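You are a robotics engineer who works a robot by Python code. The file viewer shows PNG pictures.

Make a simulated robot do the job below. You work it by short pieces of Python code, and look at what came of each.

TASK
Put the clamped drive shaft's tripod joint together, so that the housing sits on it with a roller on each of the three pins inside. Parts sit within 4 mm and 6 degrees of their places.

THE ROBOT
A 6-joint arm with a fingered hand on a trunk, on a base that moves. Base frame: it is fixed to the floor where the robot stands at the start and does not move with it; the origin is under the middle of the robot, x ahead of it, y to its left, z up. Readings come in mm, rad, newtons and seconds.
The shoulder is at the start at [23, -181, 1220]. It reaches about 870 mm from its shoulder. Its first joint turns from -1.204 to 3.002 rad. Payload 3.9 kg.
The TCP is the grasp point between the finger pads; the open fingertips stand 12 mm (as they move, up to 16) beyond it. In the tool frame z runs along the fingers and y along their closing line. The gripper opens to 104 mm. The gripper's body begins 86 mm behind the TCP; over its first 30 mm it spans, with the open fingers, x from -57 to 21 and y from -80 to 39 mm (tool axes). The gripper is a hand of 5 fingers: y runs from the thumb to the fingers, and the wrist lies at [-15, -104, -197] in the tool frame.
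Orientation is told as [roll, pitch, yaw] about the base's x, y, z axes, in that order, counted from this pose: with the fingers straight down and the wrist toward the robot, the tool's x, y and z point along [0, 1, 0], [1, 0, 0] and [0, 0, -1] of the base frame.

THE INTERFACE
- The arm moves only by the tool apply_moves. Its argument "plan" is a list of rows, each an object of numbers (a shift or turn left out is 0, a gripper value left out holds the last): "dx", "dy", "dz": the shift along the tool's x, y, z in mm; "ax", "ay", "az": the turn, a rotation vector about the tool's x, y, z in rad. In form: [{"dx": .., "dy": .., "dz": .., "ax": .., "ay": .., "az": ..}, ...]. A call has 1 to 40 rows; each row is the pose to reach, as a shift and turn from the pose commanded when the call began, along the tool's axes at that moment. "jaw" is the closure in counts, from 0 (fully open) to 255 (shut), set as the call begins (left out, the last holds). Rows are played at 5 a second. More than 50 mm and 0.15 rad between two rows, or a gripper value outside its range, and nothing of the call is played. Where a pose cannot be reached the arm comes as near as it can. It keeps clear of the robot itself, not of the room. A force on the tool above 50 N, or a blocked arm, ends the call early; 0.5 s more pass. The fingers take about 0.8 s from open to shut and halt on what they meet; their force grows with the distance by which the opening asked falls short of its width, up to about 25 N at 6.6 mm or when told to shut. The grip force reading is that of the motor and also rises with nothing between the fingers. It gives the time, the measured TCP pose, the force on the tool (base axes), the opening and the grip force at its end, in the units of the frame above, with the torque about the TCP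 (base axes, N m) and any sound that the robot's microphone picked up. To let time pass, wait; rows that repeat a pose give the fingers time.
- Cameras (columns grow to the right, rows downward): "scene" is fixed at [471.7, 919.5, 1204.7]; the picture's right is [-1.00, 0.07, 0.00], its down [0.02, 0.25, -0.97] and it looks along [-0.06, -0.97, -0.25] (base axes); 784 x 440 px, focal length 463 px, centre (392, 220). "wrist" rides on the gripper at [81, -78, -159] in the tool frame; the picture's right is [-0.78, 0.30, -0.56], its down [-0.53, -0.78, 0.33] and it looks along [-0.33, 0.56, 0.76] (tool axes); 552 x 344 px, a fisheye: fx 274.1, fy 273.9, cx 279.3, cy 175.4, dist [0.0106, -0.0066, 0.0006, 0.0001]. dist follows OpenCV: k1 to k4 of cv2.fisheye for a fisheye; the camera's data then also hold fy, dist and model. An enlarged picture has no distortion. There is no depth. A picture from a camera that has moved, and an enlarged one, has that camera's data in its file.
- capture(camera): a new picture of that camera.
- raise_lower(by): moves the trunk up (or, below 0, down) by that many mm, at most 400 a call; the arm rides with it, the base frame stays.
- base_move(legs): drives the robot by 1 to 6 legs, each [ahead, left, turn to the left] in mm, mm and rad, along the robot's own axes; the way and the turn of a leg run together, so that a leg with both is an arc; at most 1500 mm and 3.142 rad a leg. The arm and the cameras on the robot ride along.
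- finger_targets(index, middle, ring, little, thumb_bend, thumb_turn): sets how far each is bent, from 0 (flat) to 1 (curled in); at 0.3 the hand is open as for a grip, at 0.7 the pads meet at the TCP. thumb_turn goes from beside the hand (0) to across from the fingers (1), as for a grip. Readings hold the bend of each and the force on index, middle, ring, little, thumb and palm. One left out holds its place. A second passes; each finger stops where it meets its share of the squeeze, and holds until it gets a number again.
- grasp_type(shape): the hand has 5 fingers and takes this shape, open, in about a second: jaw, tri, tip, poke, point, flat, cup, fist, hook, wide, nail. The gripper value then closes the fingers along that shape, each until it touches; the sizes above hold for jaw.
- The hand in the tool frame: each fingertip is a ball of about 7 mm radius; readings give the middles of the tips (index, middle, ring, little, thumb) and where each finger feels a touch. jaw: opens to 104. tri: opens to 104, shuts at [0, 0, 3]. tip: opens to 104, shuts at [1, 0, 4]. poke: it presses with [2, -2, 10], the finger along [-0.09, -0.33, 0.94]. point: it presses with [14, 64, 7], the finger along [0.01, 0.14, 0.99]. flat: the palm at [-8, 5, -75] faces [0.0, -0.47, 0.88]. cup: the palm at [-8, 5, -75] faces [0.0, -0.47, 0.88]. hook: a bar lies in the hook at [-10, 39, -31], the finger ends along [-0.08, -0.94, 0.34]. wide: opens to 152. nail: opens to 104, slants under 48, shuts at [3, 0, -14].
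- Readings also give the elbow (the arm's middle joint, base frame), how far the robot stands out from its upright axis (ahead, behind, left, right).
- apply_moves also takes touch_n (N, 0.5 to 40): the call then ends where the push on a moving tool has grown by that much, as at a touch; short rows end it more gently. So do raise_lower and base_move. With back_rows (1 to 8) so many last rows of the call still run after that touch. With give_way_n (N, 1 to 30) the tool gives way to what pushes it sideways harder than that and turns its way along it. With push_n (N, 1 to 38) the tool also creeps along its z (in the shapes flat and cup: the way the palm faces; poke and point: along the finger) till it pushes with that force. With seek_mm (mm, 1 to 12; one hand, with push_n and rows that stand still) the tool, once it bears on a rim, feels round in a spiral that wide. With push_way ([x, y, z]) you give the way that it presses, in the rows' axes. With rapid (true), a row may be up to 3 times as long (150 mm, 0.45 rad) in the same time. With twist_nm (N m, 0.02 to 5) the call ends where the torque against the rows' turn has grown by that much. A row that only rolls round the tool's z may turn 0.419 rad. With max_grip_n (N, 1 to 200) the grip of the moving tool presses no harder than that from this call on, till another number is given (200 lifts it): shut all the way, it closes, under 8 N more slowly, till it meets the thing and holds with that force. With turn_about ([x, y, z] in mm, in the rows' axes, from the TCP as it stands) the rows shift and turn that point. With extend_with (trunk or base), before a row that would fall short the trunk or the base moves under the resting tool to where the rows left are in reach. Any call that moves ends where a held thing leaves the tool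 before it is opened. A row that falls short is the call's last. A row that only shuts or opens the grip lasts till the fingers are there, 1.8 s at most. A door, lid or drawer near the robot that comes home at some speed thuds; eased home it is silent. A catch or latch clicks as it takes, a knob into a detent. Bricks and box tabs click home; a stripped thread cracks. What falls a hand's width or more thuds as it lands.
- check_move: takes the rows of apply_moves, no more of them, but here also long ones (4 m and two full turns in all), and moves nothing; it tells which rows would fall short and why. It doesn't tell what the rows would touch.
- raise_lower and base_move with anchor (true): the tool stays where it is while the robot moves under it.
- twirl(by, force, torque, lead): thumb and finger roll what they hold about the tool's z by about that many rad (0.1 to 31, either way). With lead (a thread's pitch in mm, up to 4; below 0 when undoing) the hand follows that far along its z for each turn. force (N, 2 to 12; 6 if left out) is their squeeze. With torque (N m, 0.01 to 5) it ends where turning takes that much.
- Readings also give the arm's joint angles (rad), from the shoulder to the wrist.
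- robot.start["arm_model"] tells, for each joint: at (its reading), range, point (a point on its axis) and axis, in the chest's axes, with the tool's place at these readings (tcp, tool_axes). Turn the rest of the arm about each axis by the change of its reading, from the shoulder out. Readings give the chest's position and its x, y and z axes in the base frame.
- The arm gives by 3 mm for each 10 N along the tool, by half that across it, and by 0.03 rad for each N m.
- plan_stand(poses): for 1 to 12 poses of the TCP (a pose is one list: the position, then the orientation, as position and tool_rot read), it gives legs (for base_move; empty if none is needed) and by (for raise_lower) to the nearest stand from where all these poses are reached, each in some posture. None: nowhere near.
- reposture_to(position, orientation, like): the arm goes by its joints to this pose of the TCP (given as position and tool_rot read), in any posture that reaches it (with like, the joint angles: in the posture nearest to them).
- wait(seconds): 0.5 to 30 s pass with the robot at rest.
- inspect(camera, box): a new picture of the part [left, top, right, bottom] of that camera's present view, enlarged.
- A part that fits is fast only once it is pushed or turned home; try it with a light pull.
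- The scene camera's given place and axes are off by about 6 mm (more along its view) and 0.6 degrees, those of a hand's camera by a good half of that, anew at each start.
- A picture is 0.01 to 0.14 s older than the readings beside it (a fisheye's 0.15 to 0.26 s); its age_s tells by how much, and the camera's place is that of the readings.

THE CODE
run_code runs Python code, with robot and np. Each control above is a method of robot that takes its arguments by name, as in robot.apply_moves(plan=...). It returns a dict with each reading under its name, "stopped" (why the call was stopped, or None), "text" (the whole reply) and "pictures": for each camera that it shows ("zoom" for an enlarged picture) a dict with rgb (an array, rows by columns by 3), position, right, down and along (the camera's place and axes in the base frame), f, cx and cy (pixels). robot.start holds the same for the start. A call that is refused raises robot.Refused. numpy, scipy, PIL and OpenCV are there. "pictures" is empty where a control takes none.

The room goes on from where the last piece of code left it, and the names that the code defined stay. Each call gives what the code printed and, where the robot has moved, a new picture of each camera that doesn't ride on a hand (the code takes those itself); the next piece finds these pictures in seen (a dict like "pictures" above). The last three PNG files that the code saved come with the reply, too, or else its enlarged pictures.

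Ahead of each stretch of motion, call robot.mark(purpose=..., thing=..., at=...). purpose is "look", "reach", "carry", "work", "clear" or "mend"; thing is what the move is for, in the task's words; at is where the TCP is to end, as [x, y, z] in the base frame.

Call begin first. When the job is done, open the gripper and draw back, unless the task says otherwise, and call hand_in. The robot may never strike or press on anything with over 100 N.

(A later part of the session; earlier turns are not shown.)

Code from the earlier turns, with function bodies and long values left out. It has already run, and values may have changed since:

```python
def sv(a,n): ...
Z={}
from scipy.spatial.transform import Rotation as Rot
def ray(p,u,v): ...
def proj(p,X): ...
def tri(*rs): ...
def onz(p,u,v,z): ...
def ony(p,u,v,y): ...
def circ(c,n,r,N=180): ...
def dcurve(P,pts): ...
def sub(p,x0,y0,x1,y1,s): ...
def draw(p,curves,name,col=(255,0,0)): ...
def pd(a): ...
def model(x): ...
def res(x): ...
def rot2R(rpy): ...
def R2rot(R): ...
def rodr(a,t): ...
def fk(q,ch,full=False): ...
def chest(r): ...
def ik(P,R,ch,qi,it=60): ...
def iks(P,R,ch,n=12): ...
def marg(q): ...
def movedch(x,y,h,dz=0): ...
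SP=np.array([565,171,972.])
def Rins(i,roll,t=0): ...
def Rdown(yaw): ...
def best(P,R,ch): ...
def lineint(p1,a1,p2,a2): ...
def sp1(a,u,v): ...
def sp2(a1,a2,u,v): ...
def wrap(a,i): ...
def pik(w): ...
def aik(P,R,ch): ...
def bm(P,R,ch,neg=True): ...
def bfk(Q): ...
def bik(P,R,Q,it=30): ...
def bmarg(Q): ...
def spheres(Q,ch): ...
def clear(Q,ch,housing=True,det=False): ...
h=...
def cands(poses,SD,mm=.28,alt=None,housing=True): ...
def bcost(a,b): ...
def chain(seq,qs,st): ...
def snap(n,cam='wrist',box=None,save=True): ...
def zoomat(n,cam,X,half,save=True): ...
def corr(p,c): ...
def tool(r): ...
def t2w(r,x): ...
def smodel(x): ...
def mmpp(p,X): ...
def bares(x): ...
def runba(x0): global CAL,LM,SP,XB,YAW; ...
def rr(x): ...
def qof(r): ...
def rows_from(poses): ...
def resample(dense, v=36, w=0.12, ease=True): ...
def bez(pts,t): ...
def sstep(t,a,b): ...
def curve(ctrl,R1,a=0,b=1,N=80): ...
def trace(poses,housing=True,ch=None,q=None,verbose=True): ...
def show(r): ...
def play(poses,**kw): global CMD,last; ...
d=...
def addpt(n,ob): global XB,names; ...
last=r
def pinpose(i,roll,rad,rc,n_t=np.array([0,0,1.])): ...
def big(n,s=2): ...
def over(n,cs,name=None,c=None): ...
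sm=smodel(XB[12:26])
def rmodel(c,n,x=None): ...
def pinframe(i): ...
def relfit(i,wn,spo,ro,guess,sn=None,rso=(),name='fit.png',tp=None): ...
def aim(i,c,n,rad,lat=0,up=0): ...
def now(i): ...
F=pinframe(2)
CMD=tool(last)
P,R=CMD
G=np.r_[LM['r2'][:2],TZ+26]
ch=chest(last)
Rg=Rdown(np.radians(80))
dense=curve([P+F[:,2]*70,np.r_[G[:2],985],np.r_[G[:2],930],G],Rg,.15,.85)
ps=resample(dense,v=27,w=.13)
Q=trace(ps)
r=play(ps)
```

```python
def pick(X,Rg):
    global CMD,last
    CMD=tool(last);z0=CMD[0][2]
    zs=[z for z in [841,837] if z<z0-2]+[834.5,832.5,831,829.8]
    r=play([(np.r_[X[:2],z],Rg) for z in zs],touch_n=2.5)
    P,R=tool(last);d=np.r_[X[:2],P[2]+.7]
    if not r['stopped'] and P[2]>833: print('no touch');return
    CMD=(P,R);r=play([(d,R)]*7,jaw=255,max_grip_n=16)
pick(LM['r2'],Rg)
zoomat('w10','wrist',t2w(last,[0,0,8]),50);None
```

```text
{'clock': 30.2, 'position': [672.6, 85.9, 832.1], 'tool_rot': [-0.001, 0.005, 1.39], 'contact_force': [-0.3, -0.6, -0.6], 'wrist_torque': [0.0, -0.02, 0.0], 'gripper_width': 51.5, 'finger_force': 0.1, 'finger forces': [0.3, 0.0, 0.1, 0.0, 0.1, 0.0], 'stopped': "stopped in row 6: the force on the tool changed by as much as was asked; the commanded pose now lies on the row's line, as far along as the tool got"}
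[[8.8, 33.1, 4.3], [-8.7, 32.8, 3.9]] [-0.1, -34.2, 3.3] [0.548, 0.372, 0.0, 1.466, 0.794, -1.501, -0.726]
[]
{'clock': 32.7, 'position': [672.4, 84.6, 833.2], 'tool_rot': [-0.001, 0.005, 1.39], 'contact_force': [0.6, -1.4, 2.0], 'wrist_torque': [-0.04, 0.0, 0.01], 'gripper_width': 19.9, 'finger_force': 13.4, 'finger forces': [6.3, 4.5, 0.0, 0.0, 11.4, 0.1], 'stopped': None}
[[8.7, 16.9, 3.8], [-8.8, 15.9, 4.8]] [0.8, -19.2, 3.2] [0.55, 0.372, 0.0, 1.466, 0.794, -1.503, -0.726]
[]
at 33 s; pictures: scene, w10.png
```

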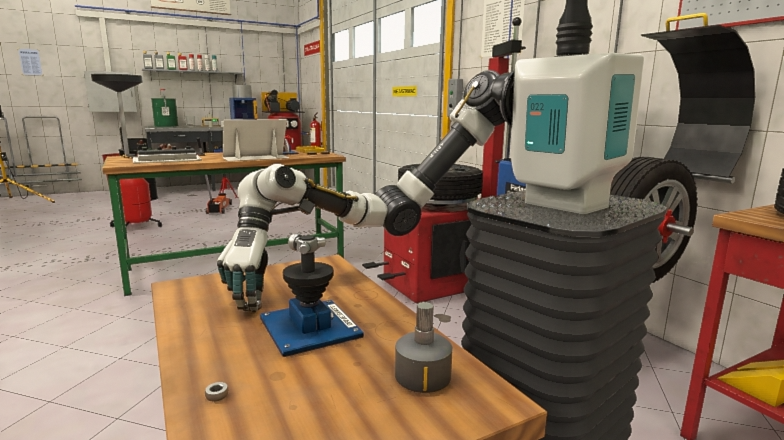

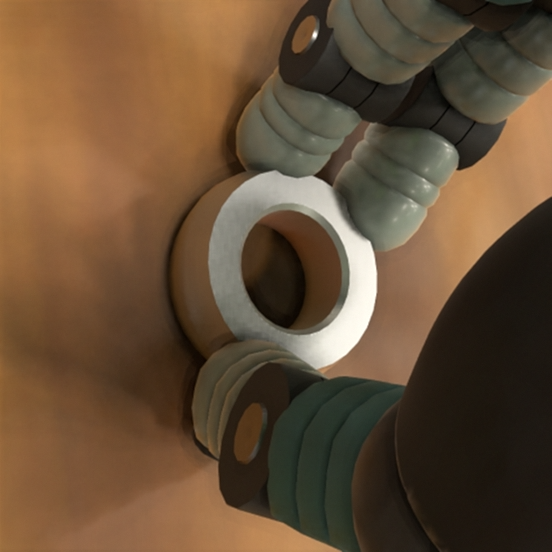

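```python
HSPH=np.array([[-15,10,-75,42],[-15,-25,-110,45],[-15,-68,-150,48],[-15,-104,-197,55],[81,-78,-159,30],[50,-75,-155,28],[5,-45,-70,22],[-38,15,-46,14],[0,40,-40,20]],float)
CMD=tool(last);P0,Rc=CMD;F=pinframe(1)
rc=np.array([.3,-1.5,6.5]);nt=Rc.T@[0,0,-1.];print(nt)
P1,R1=pinpose(1,65,46,rc,nt)
DB=np.array([-186,105,0.]);ch=chest(last);ch2=(ch[0]+DB,ch[1])
Pc=P1+F[:,2]*50+[0,0,35]-DB;print(Pc)
dense=curve([P0+[0,-10,70],(P0+Pc)/2+[15,-20,70],Pc],R1,.12,1)
ps=resample(dense,v=30,w=.14);Q=trace(ps);print(np.c_[Q,clear(Q,ch,det=True).min(1)])
print(robot.check_move(plan=rows_from(ps))['text'])
for t in np.linspace(0,1,6):
    X=Pc+DB*t;print(t,X,np.hypot(*(X-SP)[:2]).round(),clear(Q[-1:],(ch[0]+DB*t,ch[1]),det=True).min(1))
trace([(Pc+DB+(P1-F[:,2]*22-Pc-DB)*t,R1) for t in np.linspace(0,1,6)],ch=ch2,q=Q[-1]);None
```

```text
[0. 0. 1.]
[ 650.47   23.73 1008.5 ]
n 17 err 0.0 margin 0.31 clear 14.0 at 0 maxstep 0.16 qend [-0.3   1.04  2.2   0.45 -0.3  -1.41]
[[  0.56   0.39   1.48   0.81  -1.52  -0.71  45.43  64.85  76.85 297.31 325.31  14.14]
 [  0.56   0.42   1.55   0.83  -1.57  -0.68  72.72  65.98  77.98 301.   327.8   21.51]
 [  0.53   0.44   1.67   0.82  -1.57  -0.72  93.42  62.23  74.16 301.29 325.63  24.78]
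 [  0.49   0.46   1.76   0.79  -1.55  -0.78 106.02  59.61  68.87 300.55 322.74  26.69]
 [  0.45   0.48   1.84   0.77  -1.51  -0.85 115.39  58.43  64.12 299.72 320.23  28.88]
 [  0.4    0.49   1.91   0.75  -1.47  -0.92 122.67  58.23  60.79 299.04 318.21  31.83]
 [  0.35   0.52   1.98   0.73  -1.41  -1.   128.39  58.78  58.84 298.64 316.74  35.81]
 [  0.3    0.55   2.04   0.72  -1.34  -1.07 132.86  59.92  58.16 298.6  315.35  41.02]
 [  0.24   0.58   2.09   0.7   -1.25  -1.15 136.3   61.58  58.67 299.   314.15  47.61]
 [  0.18   0.62   2.13   0.7   -1.15  -1.22 138.9   63.69  59.95 299.87 313.7   55.64]
 [  0.11   0.67   2.16   0.69  -1.04  -1.3  140.84  66.27  61.72 301.27 314.05  62.05]
 [  0.04   0.73   2.19   0.68  -0.92  -1.37 133.71  69.32  64.43 303.21 315.24  67.67]
 [ -0.03   0.79   2.2    0.67  -0.78  -1.44 126.37  72.91  67.98 305.7  317.27  74.79]
 [ -0.11   0.86   2.21   0.65  -0.63  -1.49 120.3   77.12  72.26 308.74 320.14  83.37]
 [ -0.19   0.94   2.2    0.61  -0.47  -1.53 116.16  82.19  77.2  312.28 323.81  93.57]
 [ -0.25   1.     2.2    0.54  -0.36  -1.5  115.61  86.21  80.52 314.56 326.35  94.38]
 [ -0.3    1.04   2.2    0.45  -0.3   -1.41 117.61  88.83  81.87 315.2  327.15  94.1 ]]
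every row is in reach
fingertips at the last pose, as now bent (base frame): [[650.0, 37.0, 992.0], [647.0, 43.0, 1009.0], [592.0, 3.0, 1032.0], [586.0, 4.0, 1043.0], [661.0, 10.0, 1015.0]]
0.0 [ 650.47   23.73 1008.5 ] 172.0 [[117.61  88.83  81.87 315.2  327.15  94.1 ]]
0.2 [ 613.27   44.73 1008.5 ] 136.0 [[117.61  67.73  54.67 279.08 291.77  94.1 ]]
0.4 [ 576.07   65.73 1008.5 ] 105.0 [[117.61  57.92  39.99 244.74 255.25  94.1 ]]
0.6000000000000001 [ 538.87   86.73 1008.5 ] 85.0 [[119.06  60.25  43.69 212.86 220.67  94.1 ]]
0.8 [ 501.67  107.73 1008.5 ] 84.0 [[124.62  74.65  64.04 184.41 188.94  94.1 ]]
1.0 [ 464.47  128.73 1008.5 ] 103.0 [[133.93  99.31  94.31 160.69 161.45  94.1 ]]
n 6 err 0.0001 margin 0.31 clear 24.0 at 5 maxstep 0.25 qend [ 0.06  0.71  1.97  0.96 -0.58 -2.12]
at 33 s; pictures: scene
```

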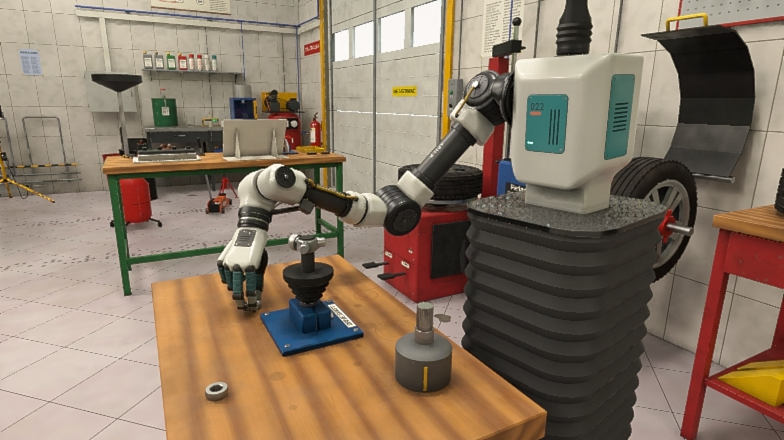

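```python
DB=np.array([-205,100,0.]);ch2=(ch[0]+DB,ch[1])
Pc=P1+F[:,2]*45+[0,-8,20]-DB
Rm=Rc@Rot.from_rotvec(Rot.from_matrix(Rc.T@R1).as_rotvec()*.7).as_matrix()
dense=curve([P0+[0,-10,80],Pc],Rm,.12,1)
ps=resample(dense,v=30,w=.14);Q=trace(ps)
print(robot.check_move(plan=rows_from(ps))['text'][:50])
cl=[clear(Q[-1:],(ch[0]+DB*t,ch[1]),det=True).min(1)[0] for t in np.linspace(0,1,11)];print(np.min(cl,0),min(np.hypot(*(Pc+DB*t-SP)[:2]) for t in np.linspace(0,1,21)))
sv_=CMD;CMD=(Pc+DB,Rm);ps2=resample(curve([P1+F[:,2]*25,P1],R1,0,.9),v=15,w=.13);Q2=trace(ps2,ch=ch2,q=Q[-1]);CMD=sv_;print(Q2)
assert np.min(cl)>25
robot.mark(purpose='carry',thing='second roller',at=list(P1-F[:,2]*21.5))
r=play(ps)
h=last['robot x, y, heading'][2];d=rodr([0,0,1],-h)@DB
r=robot.base_move(legs=[[float(d[0]),float(d[1]),0]]);last=r;show(r);print(r['robot x, y, heading'],Pc+DB)
```

```text
n 13 err 0.0 margin 0.32 clear 14.0 at 0 maxstep 0.13 qend [ 0.02  0.89  2.19  0.75 -0.87 -1.22]
every row is in reach
fingertips at the last pose,
[157.46  58.38  24.74 163.27 159.97  88.92] 81.10692429026882
n 8 err 0.0001 margin 0.34 clear 41.0 at 7 maxstep 0.19 qend [ 0.04  0.73  1.98  0.96 -0.56 -2.11]
[[ 0.04  0.86  2.18  0.75 -0.88 -1.27]
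 [ 0.03  0.81  2.15  0.74 -0.82 -1.41]
 [ 0.01  0.79  2.12  0.74 -0.75 -1.54]
 [ 0.    0.78  2.09  0.77 -0.67 -1.68]
 [-0.01  0.77  2.06  0.83 -0.6  -1.84]
 [ 0.01  0.76  2.02  0.92 -0.55 -2.04]
 [ 0.03  0.74  1.99  0.96 -0.55 -2.1 ]
 [ 0.04  0.73  1.98  0.96 -0.56 -2.11]]
Traceback (most recent call last):
  File "code41", line 9, in <module>
    assert np.min(cl)>25
           ^^^^^^^^^^^^^
AssertionError
at 33 s; pictures: scene
```

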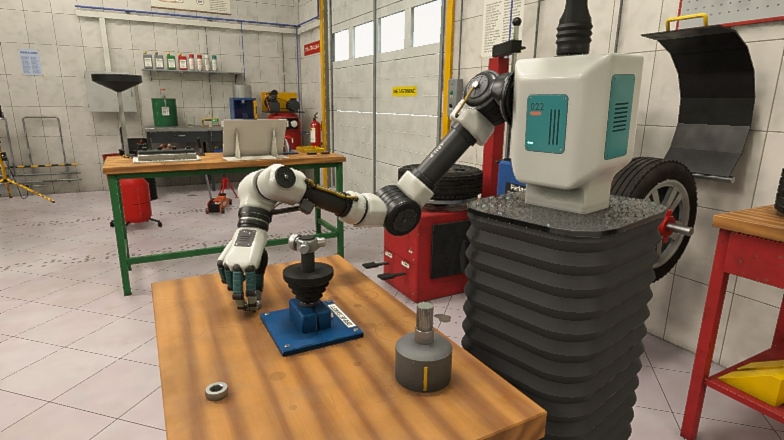

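```python
Pc=P1+F[:,2]*45+[0,-18,32]-DB
dense=curve([P0+[0,-10,80],Pc],Rm,.12,1)
ps=resample(dense,v=30,w=.14);Q=trace(ps)
print(robot.check_move(plan=rows_from(ps))['text'][:50])
cl=[clear(Q[-1:],(ch[0]+DB*t,ch[1]),det=True).min(1)[0] for t in np.linspace(0,1,11)];print(np.min(cl,0))
assert np.min(cl)>30
robot.mark(purpose='carry',thing='second roller',at=list(P1-F[:,2]*21.5))
r=play(ps)
h=last['robot x, y, heading'][2];d=rodr([0,0,1],-h)@DB
r=robot.base_move(legs=[[float(d[0]),float(d[1]),0]]);last=r;show(r);print(r['robot x, y, heading'],Pc+DB)
```

```text
n 13 err 0.0001 margin 0.3 clear 14.0 at 0 maxstep 0.16 qend [-0.04  1.04  2.21  0.76 -0.77 -1.12]
every row is in reach
fingertips at the last pose,
[169.46  73.01  37.74 178.54 173.52 107.29]
{'clock': 36.7, 'position': [675.0, 14.1, 1004.2], 'tool_rot': [-1.121, 0.215, 1.888], 'contact_force': [-0.9, 0.6, -0.6], 'wrist_torque': [0.0, -0.01, -0.05], 'gripper_width': 16.7, 'finger_force': 16.0, 'finger forces': [8.4, 6.8, 0.1, 0.0, 14.3, 0.1], 'stopped': None}
[[8.4, 16.3, 3.8], [-9.4, 14.5, 3.8]] [0.8, -19.2, 3.2] [-0.023, 1.007, 0.0, 2.217, 0.752, -0.791, -1.136]
[]
{'clock': 39.0, 'position': [468.5, 117.3, 1005.0], 'tool_rot': [-1.121, 0.215, 1.888], 'contact_force': [-0.2, 0.4, 0.3], 'wrist_torque': [-0.02, -0.02, -0.03], 'gripper_width': 17.2, 'finger_force': 15.7, 'finger forces': [9.4, 6.8, 0.1, 0.0, 15.3, 0.0], 'stopped': None}
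[[10.4, 16.7, 4.1], [-9.4, 14.5, 3.8]] [0.8, -19.2, 3.2] [-0.023, 1.005, 0.0, 2.218, 0.75, -0.792, -1.134]
[]
[-163.5, 100.6, 0.633] [ 469.03  112.78 1005.5 ]
at 39 s; pictures: scene
```

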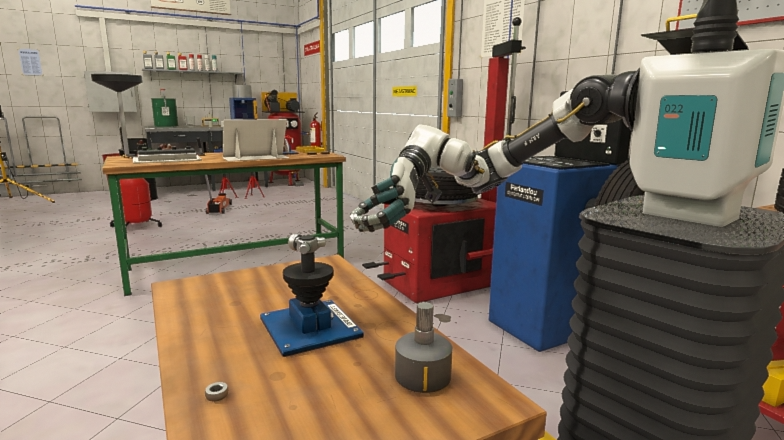

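```python
CMD=tool(last)
P1,R1=pinpose(1,65,44,rc,nt)
ps=resample(curve([P1+F[:,2]*25,P1],R1,0,.9),v=15,w=.13)+[(P1,R1)];Q=trace(ps)
print(robot.check_move(plan=rows_from(ps))['text'][:50])
r=play(ps)
rcT=rc;ntT=-nt;c,n=now(1)
def look(tag,c,n,spk,rk,sk,zz=24):
    zoomat('w'+tag,'wrist',t2w(last,[0,0,zz]),44,False);zoomat('s'+tag,'scene',(SP+c)/2,15,False)
    big('w'+tag);big('s'+tag,1.6);rm=rmodel(c,n)
    over('w'+tag+'x',[sm[k] for k in spk]+[rm[k] for k in rk])
    over('s'+tag+'x',[sm[k] for k in('k','e0')]+[rm[k] for k in sk])
look('11',c,n,('c0','s0','s1'),'fi','gq')
```

```text
n 9 err 0.0001 margin 0.32 clear 39.0 at 7 maxstep 0.21 qend [ 0.06  0.73  1.96  0.98 -0.56 -2.13]
every row is in reach
fingertips at the last pose,
{'clock': 41.2, 'position': [512.5, 149.7, 971.3], 'tool_rot': [-1.578, 0.428, 1.982], 'contact_force': [0.5, -0.4, -1.4], 'wrist_torque': [-0.02, 0.01, 0.02], 'gripper_width': 16.2, 'finger_force': 16.3, 'finger forces': [9.4, 6.7, 0.0, 0.1, 14.7, 0.0], 'stopped': None}
[[9.0, 16.1, 4.3], [-9.4, 14.5, 3.8]] [0.8, -19.5, 2.9] [0.047, 0.73, 0.0, 1.974, 0.965, -0.555, -2.119]
[]
est lat,up,rad [ 0.52 -2.19 43.6 ] tilt [-0.16 -0.2 ]
at 41 s; pictures: scene, w11x.png, s11x.png
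```

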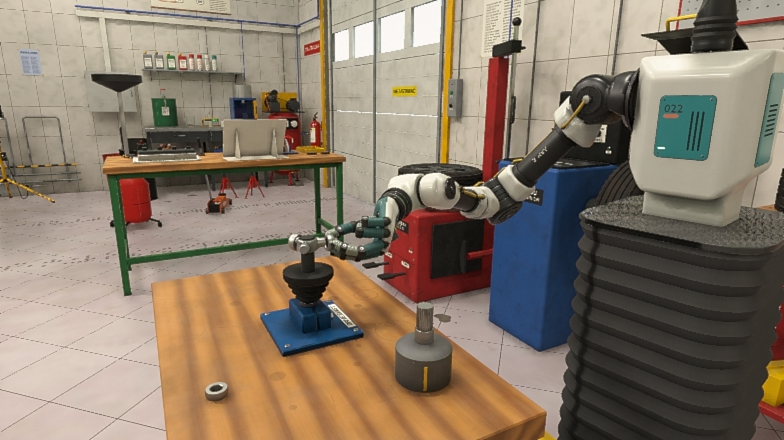

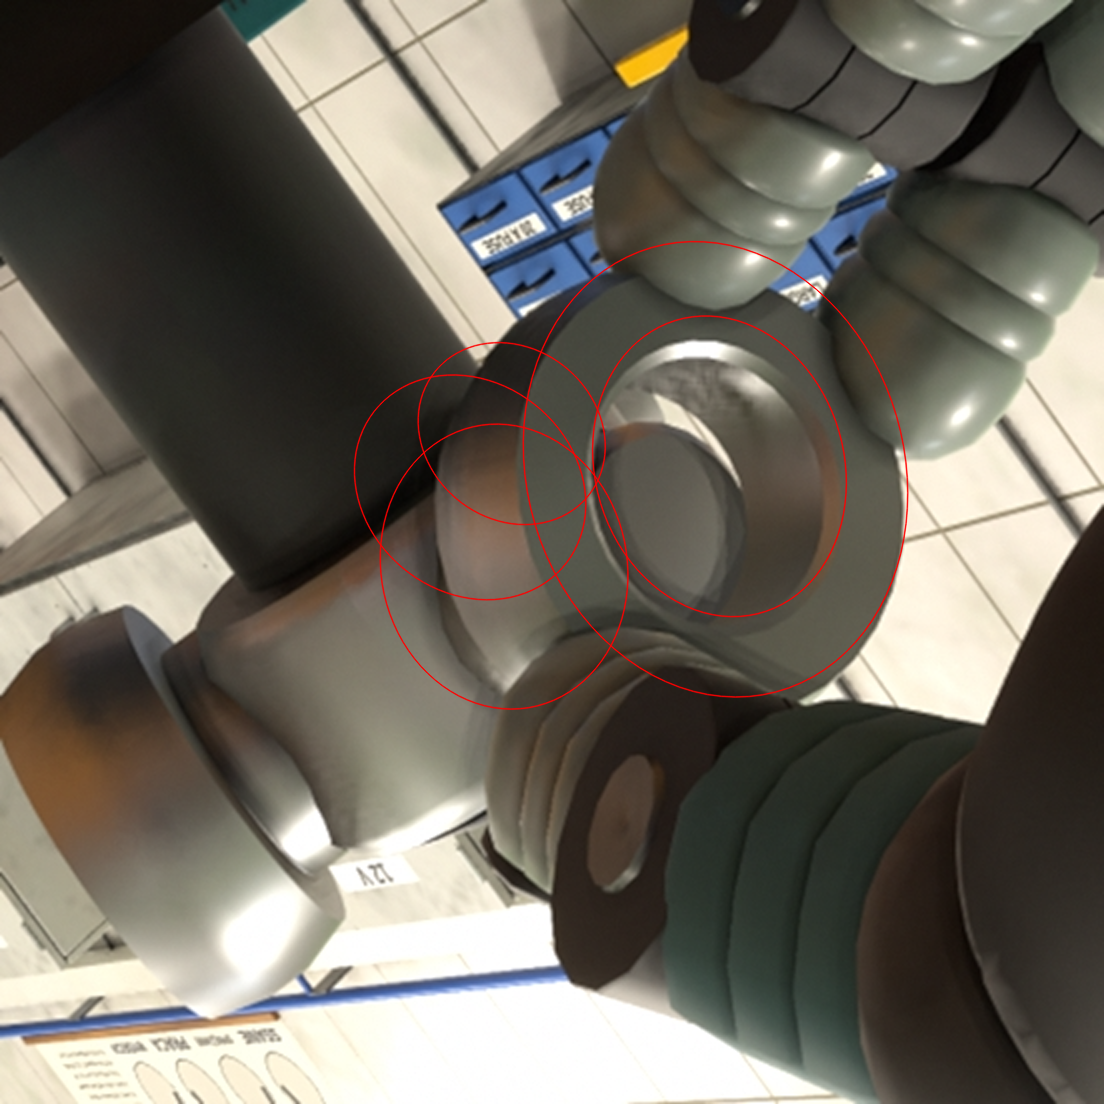

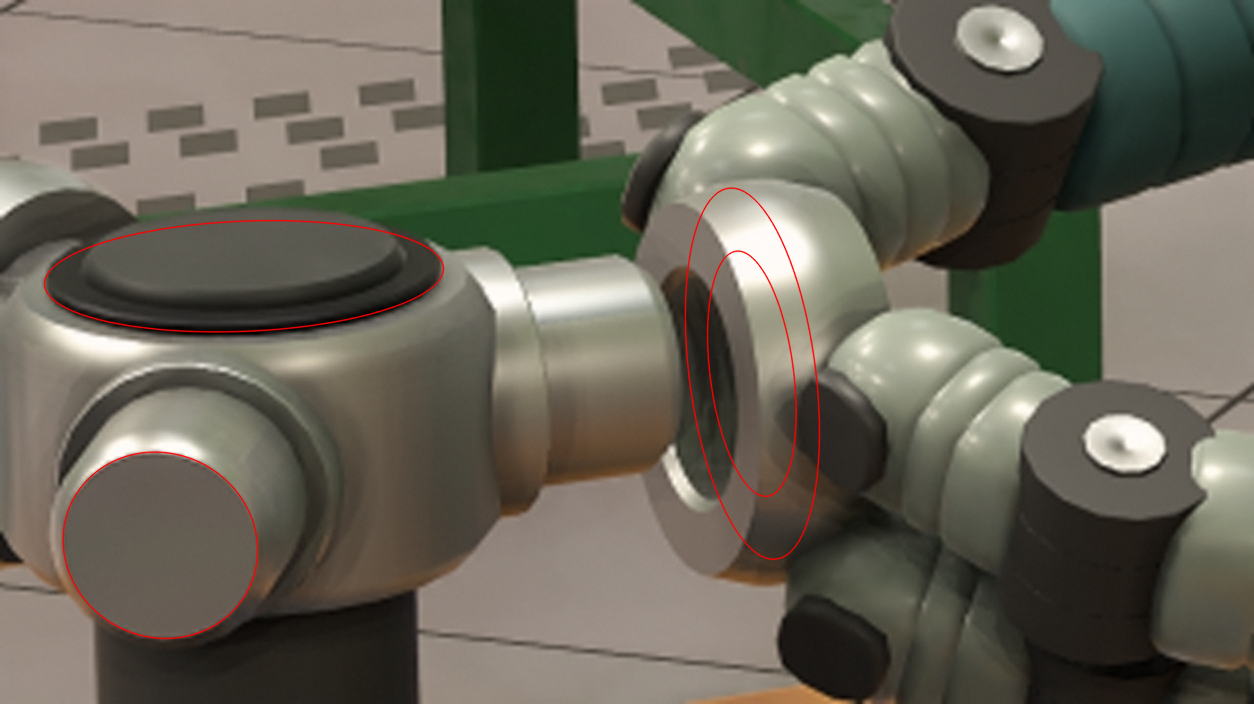

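```python
_sm=smodel
def smodel(x):
    m=_sm(x);c=np.array(x[:3])
    for i in range(3):
        n=pd(x[3]+i*2*np.pi/3)
        for k,v in rmodel(c+n*24.55-[0,0,.2],n).items(): m['R%d%s'%(i,k)]=v
    return m
sm=smodel(XB[12:26])
c,n=relfit(1,'w11x',{'e1':[(640,443),(690,463),(722,510),(715,570),(603,480)],'c1':[(650,423),(705,450),(742,510)],'R2g':[(127,607),(160,715),(342,915)],'R2f':[(100,900),(200,1010)],'s2':[(163,660),(315,870)]},
 {'f':[(517,470),(545,340),(560,620),(903,480),(880,620),(810,315)],'i':[(700,340),(843,510),(735,633),(588,470)],'j':[(700,357),(826,500)],'h':[(650,393),(710,430)]},c-F[:,2]*4,
 's11x',{'g':[(680,203),(760,430),(730,575),(645,480),(735,290),(637,258)],'q':[(682,268),(738,400),(712,512),(663,455)]})
```

```text
cam [ -0.47  -2.75  -3.07  -7.63 -18.22  -1.02] roller lat,up,rad [ 2.96 -3.77 39.98] +- [0.3  0.14 0.14] tilt deg [ 0.13 -1.8 ] +- [0.4  0.59]
[ -0.2  -1.4  -1.5  -1.5  -3.6  -0.2  -0.   -3.5  -5.6 -11.5  -6.3   1.8   0.9  -0.3  -0.8  -1.5   0.4   5.5   4.    0.7  -1.6   0.3   3.9   1.9
   1.1   1.1  -0.6   0.4   1.   -0.5  -0.5  -0.1   1.4  -0.7  -0.3  -0.7   0.5  -2.9  -0.2   2.3   0.1   0.3  -0.4  -0.3  -0. ]
in tool [ 2.77 -3.03 10.13] [-0.03 -0.    1.  ]
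at 41 s; pictures: fit.png, sfit.png
```

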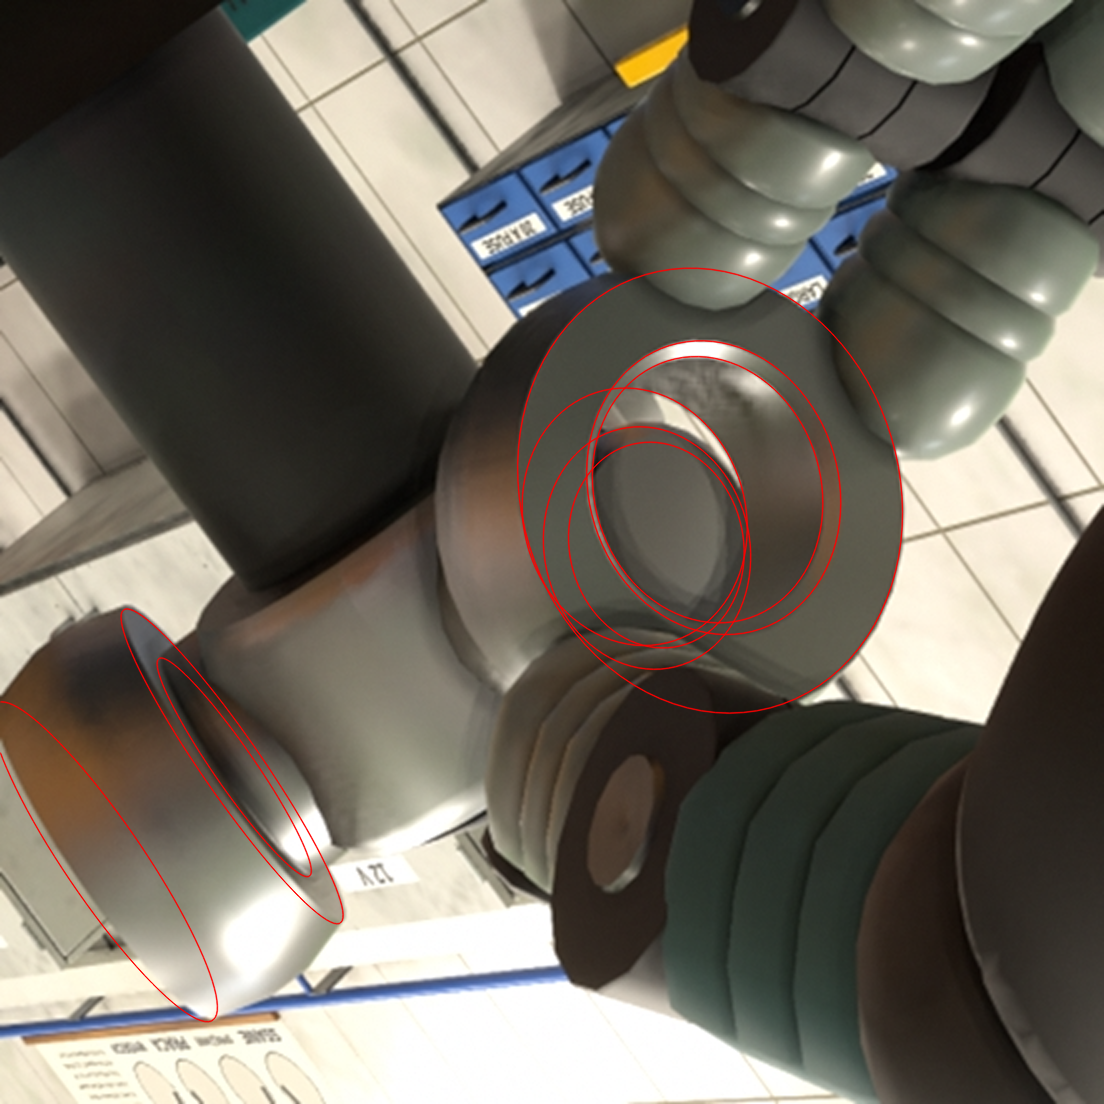

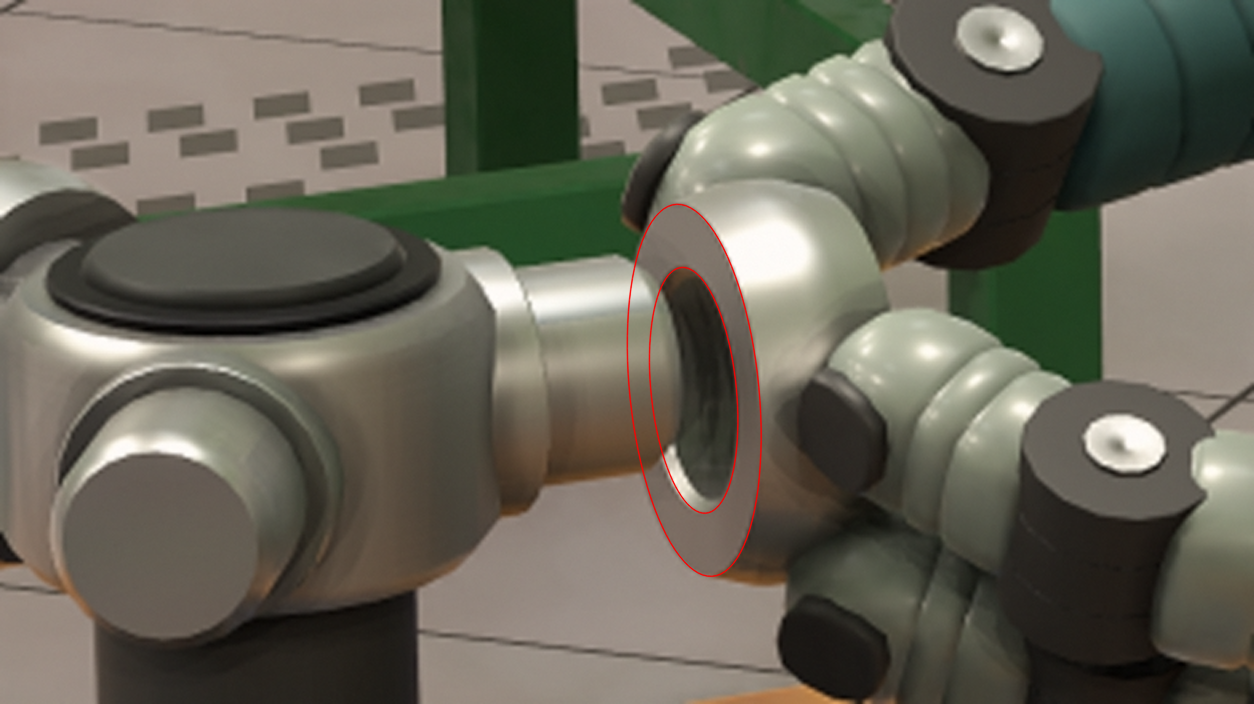

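```python
c,n=relfit(1,'w11x',{'e1':[(640,443),(680,455)],'c1':[(650,423),(700,446),(615,428)],'R2g':[(127,607),(160,715),(342,915)],'R2f':[(100,900),(200,1010)],'s2':[(163,660),(315,870)]},
 {'f':[(517,470),(545,340),(560,620),(903,480),(880,620),(810,315)],'i':[(700,340),(843,510),(735,633),(588,470)],'j':[(700,357),(826,500)],'h':[(650,393),(710,435),(744,520)]},c,
 's11x',{'g':[(680,203),(760,430),(730,575),(645,480),(735,290),(637,258)],'q':[(682,268),(738,400),(712,512),(663,455)]})
```

```text
cam [ -2.09  -1.62  -2.64  -3.45 -12.63  -2.1 ] roller lat,up,rad [ 3.72 -4.03 40.25] +- [0.43 0.19 0.18] tilt deg [ 0.01 -1.63] +- [0.38 0.57]
[-1.  -0.8 -1.3 -0.7 -2.5 -0.4 -0.5 -4.1  0.9 -1.   0.8 -0.9 -2.2  0.9  5.2  4.4  0.6 -1.1  0.   3.4  1.5  1.2  0.8 -0.6  0.2  1.  -1.1 -0.7 -0.2
  1.5 -0.3 -0.8 -0.4 -1.   0.2 -2.8 -0.4  1.8  0.   0.1 -0.6 -0.3 -0.1]
in tool [ 3.32 -3.62  9.86] [-0.02 -0.    1.  ]
at 41 s; pictures: fit.png, sfit.png
```

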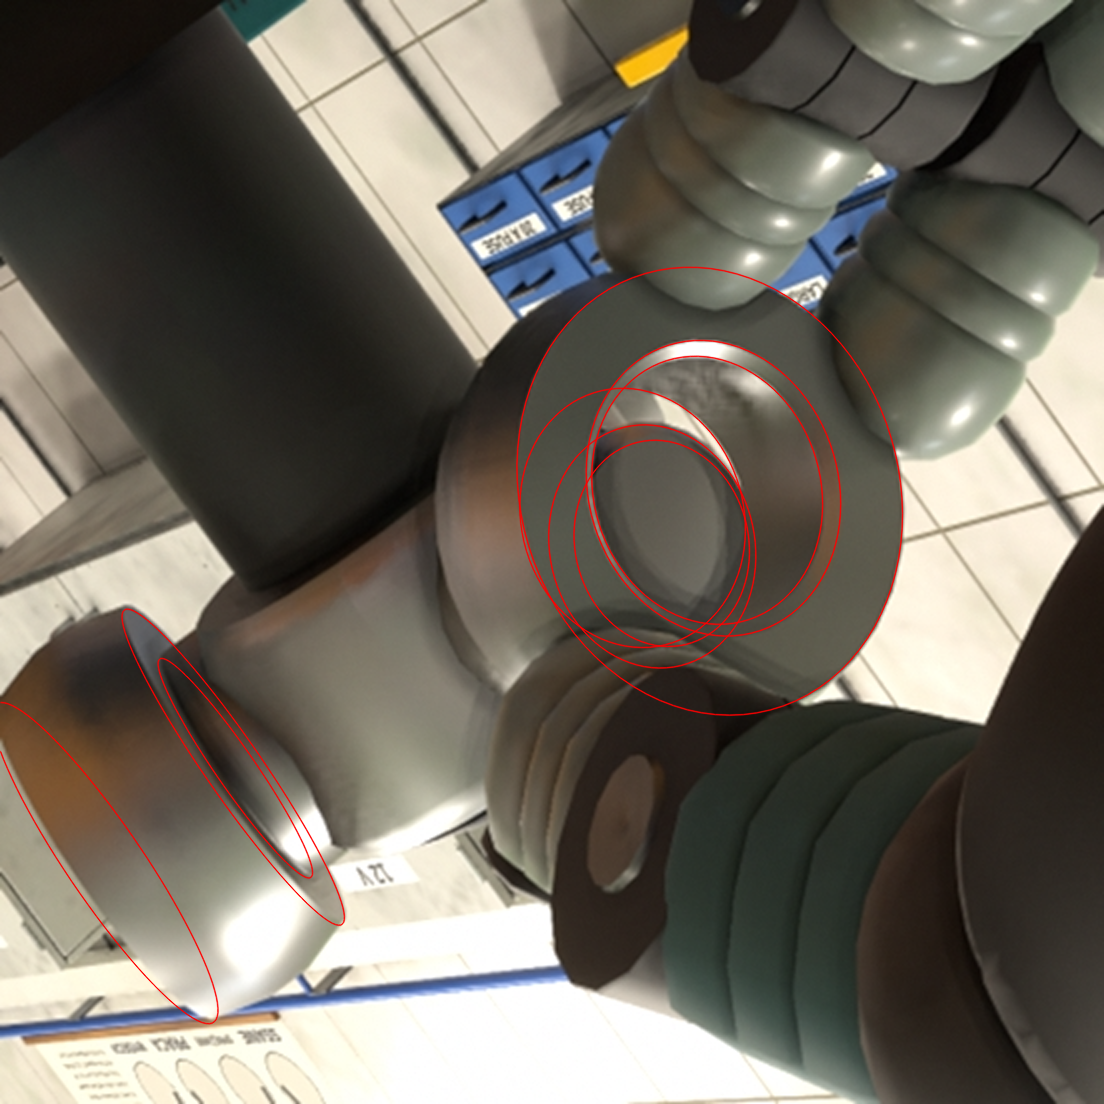

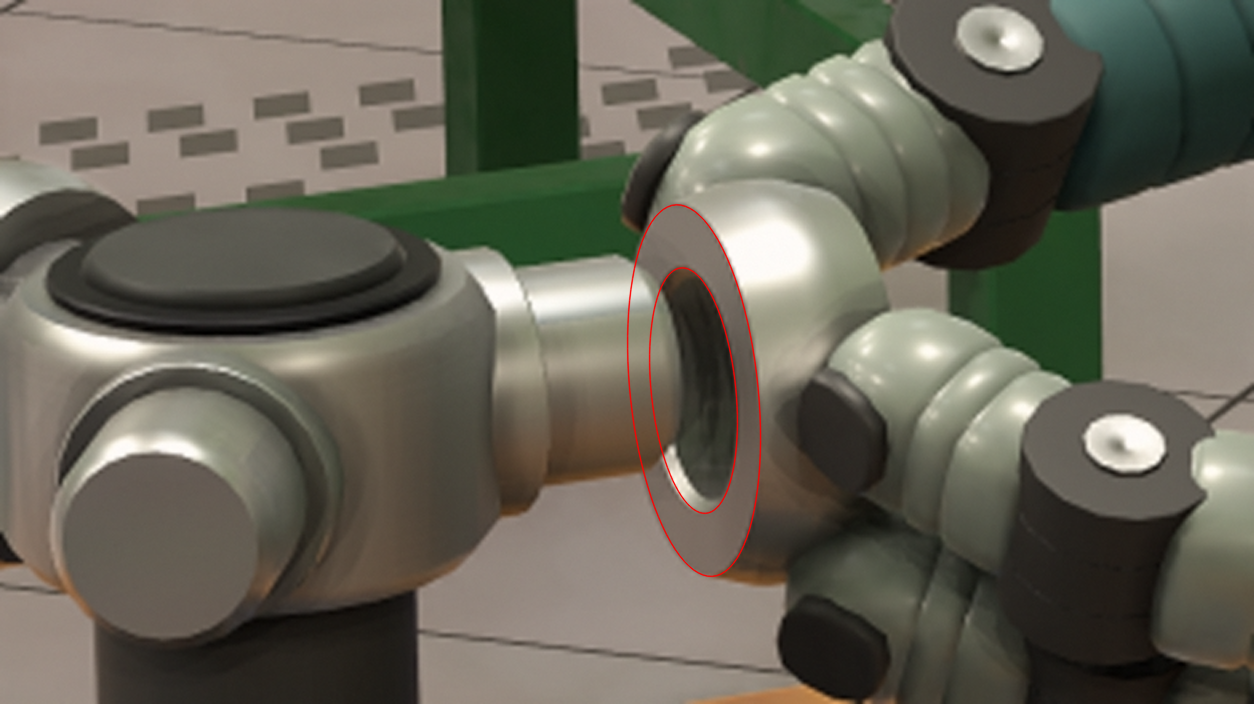

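```python
c=SP+F@[3.4,-3.9,40.1]
CMD=tool(last);rcT=CMD[1].T@(c-CMD[0]);ntT=CMD[1].T@n
P1,R1=aim(1,c,n,37.8)
r=play([(P1,R1)]*3);c,n=now(1)
look('12',c,n,('c1','e1','R2g','R2f'),'fih','gq')
```

```text
{'clock': 42.3, 'position': [513.1, 154.4, 976.5], 'tool_rot': [-1.545, 0.436, 1.993], 'contact_force': [1.4, 0.5, 0.6], 'wrist_torque': [0.0, 0.02, 0.0], 'gripper_width': 16.3, 'finger_force': 16.2, 'finger forces': [9.3, 7.5, 0.0, 0.0, 15.2, 0.1], 'stopped': None}
[[9.0, 16.1, 4.3], [-9.4, 14.5, 3.8]] [-0.4, -19.3, 2.7] [0.075, 0.723, 0.0, 1.984, 0.941, -0.618, -2.08]
[]
est lat,up,rad [-0.6   1.04 37.69] tilt [-0.15  0.08]
at 42 s; pictures: scene, w12x.png, s12x.png
```

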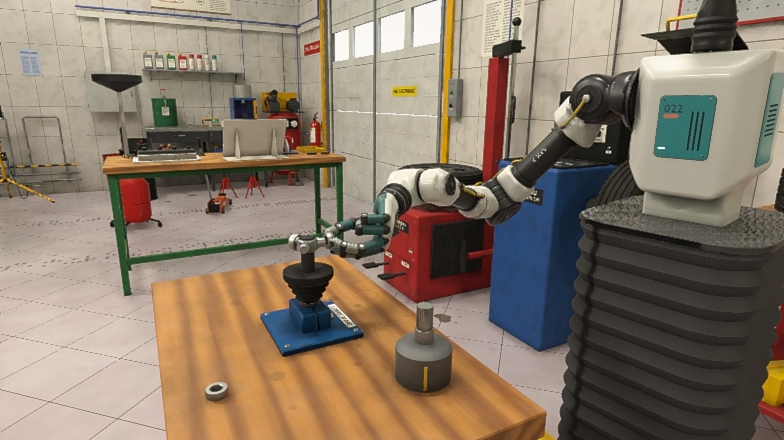

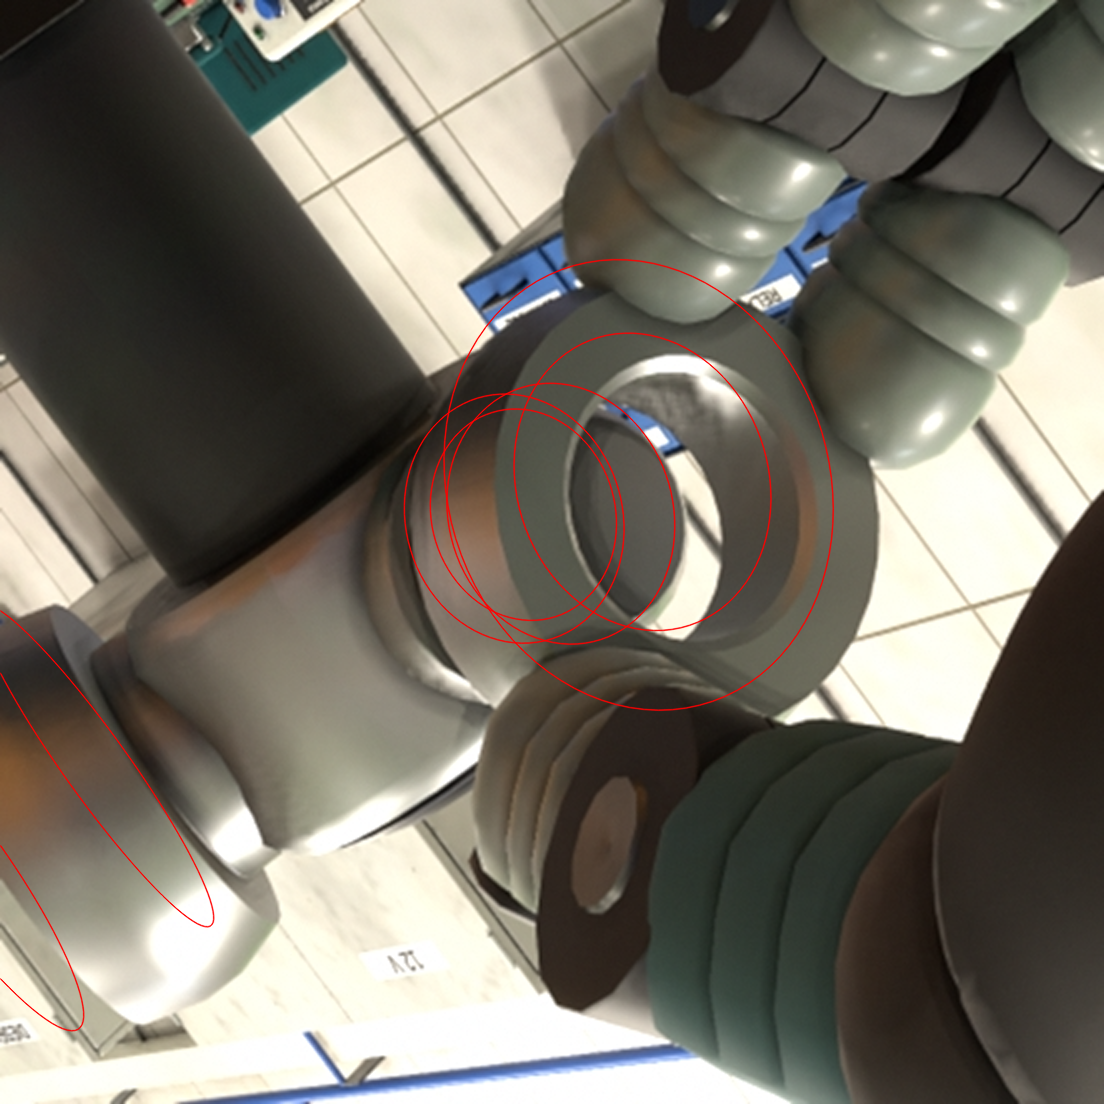

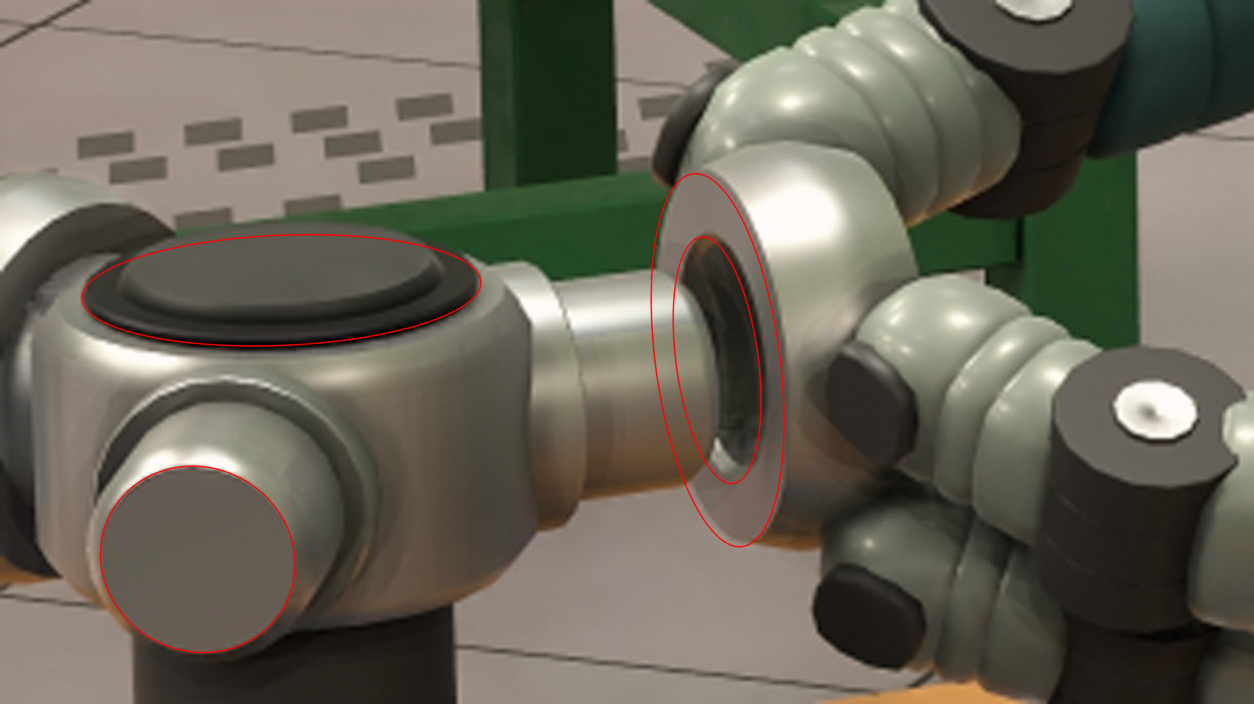

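```python
c2,n2=relfit(1,'w12x',{'e1':[(677,520),(660,460),(655,600)],'c1':[(685,530),(672,580),(640,432)],'R2g':[(55,606),(277,915)],'R2f':[(20,880),(135,1020)],'s2':[(92,660),(248,876)],'s1':[(362,540),(400,640),(450,693)]},
 {'f':[(497,500),(530,350),(878,520),(850,640),(790,325)],'i':[(680,354),(817,520),(715,648),(564,490)],'j':[(680,371),(797,520)],'h':[(640,411),(690,455),(722,560),(705,620)]},c,
 's12x',{'g':[(700,170),(786,400),(745,547),(755,240),(660,240),(695,510)],'q':[(708,234),(764,380),(733,484),(683,270)]})
```

```text
cam [-2.19 -2.27 -3.77 -3.73 -8.35 -3.3 ] roller lat,up,rad [ 1.03  0.53 38.49] +- [0.26 0.12 0.16] tilt deg [-0.34 -0.91] +- [0.4  0.66]
[-1.1 -1.1 -1.9 -0.7 -1.7 -0.6  0.1  2.5  0.1  0.3 -2.4  1.  -0.7  0.6  7.9  2.1  1.1 -1.2  7.9  3.9  5.6 -0.8  0.8 -0.3 -0.2  1.6 -0.4 -0.   0.8
 -0.3 -0.7 -0.9  0.4 -1.   0.2  2.  -0.9 -0.2 -1.4  0.8  0.2 -1.6 -0.6 -0.7 -1.2  0.6]
in tool [ 4.24 -4.64  9.24] [-0.04 -0.01  1.  ]
at 42 s; pictures: fit.png, sfit.png
```

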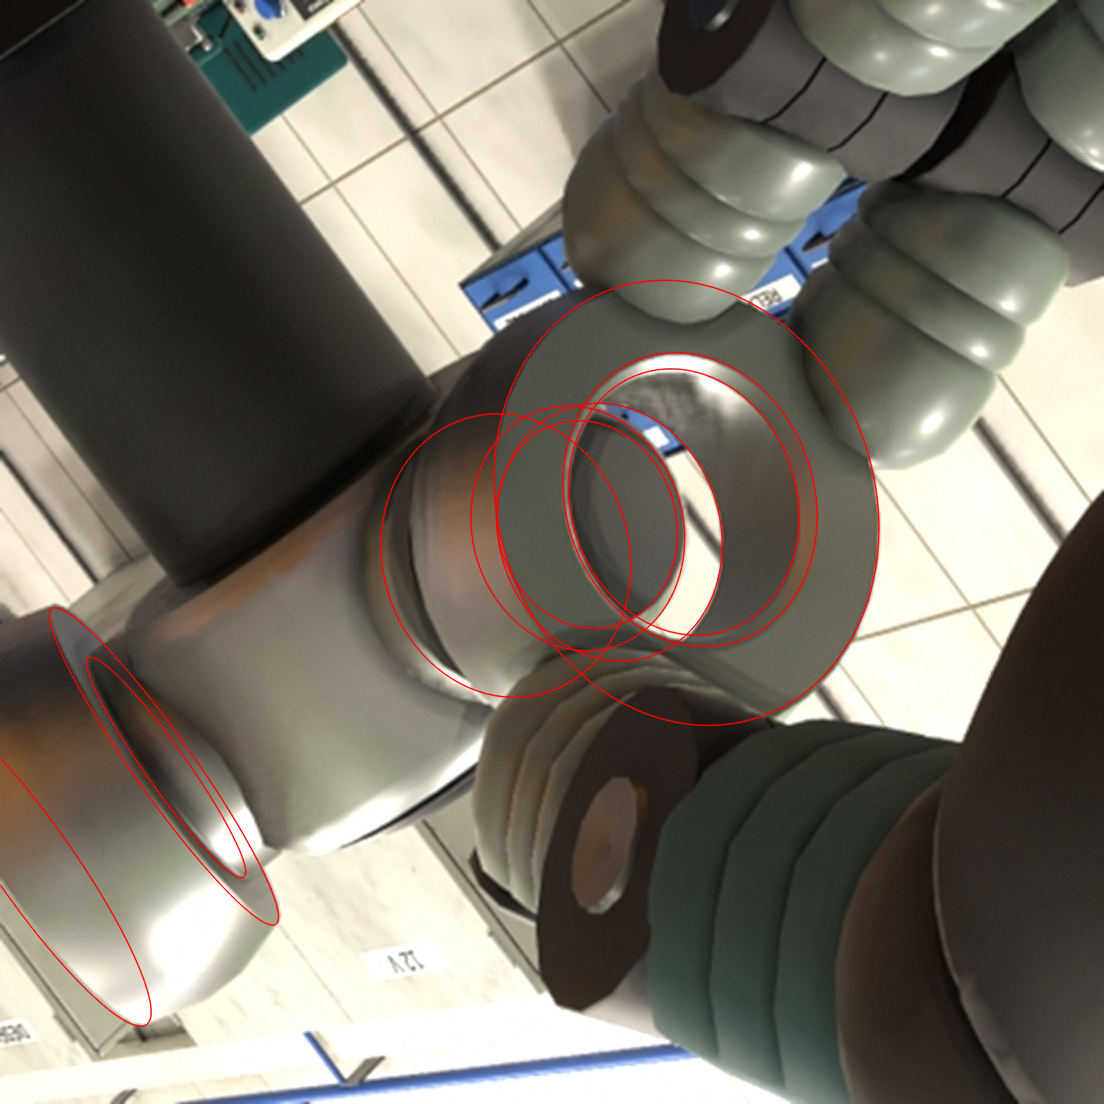

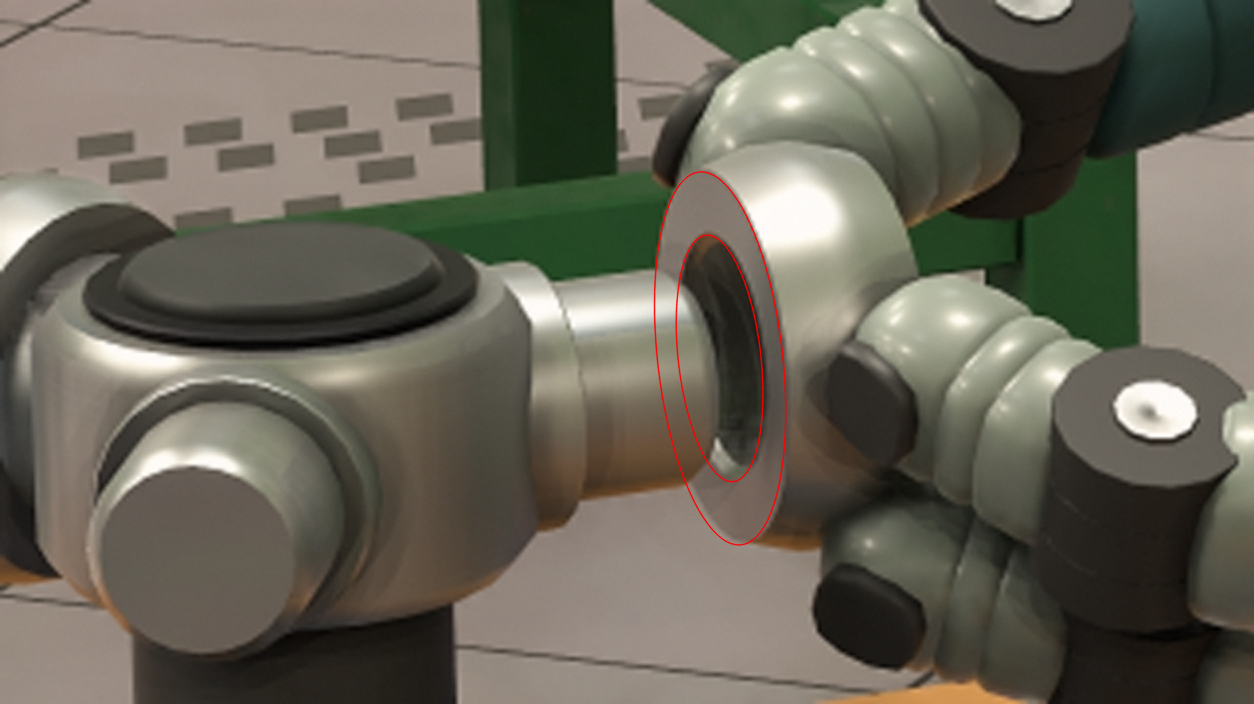

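```python
c=SP+F@[.6,.7,38.3];CMD=tool(last);P,R=CMD;rcT=R.T@(c-P)
robot.mark(purpose='work',thing='second roller',at=list(P-F[:,2]*13.8))
ps=[(P+F@[-.6,-.7,-d],R) for d in [1.5,3,4.5,6.5,9,11.5,13.5,15,16.5,18]]
r=play(ps,touch_n=6);c,n=now(1);print('F along',F.T@r['contact_force'])
zoomat('w13','wrist',t2w(last,[0,0,15]),44);zoomat('s13','scene',(SP+c)/2,15);None
```

```text
{'clock': 45.0, 'position': [525.7, 160.7, 974.9], 'tool_rot': [-1.544, 0.437, 1.997], 'contact_force': [-2.9, -0.8, -1.5], 'wrist_torque': [-0.05, 0.01, -0.02], 'gripper_width': 16.3, 'finger_force': 15.6, 'finger forces': [10.2, 7.4, 0.0, 0.1, 15.3, 0.0], 'stopped': "stopped in row 10: the force on the tool changed by as much as was asked; the commanded pose now lies on the row's line, as far along as the tool got"}
[[8.7, 15.1, 3.3], [-9.4, 14.5, 3.8]] [-0.4, -19.3, 2.7] [0.136, 0.682, 0.0, 1.932, 0.967, -0.658, -2.138]
[]
est lat,up,rad [-0.03 -0.9  24.21] tilt [0.06 0.14]
F along [-0.46 -1.5   2.97]
at 45 s; pictures: scene, w13.png, s13.png
```

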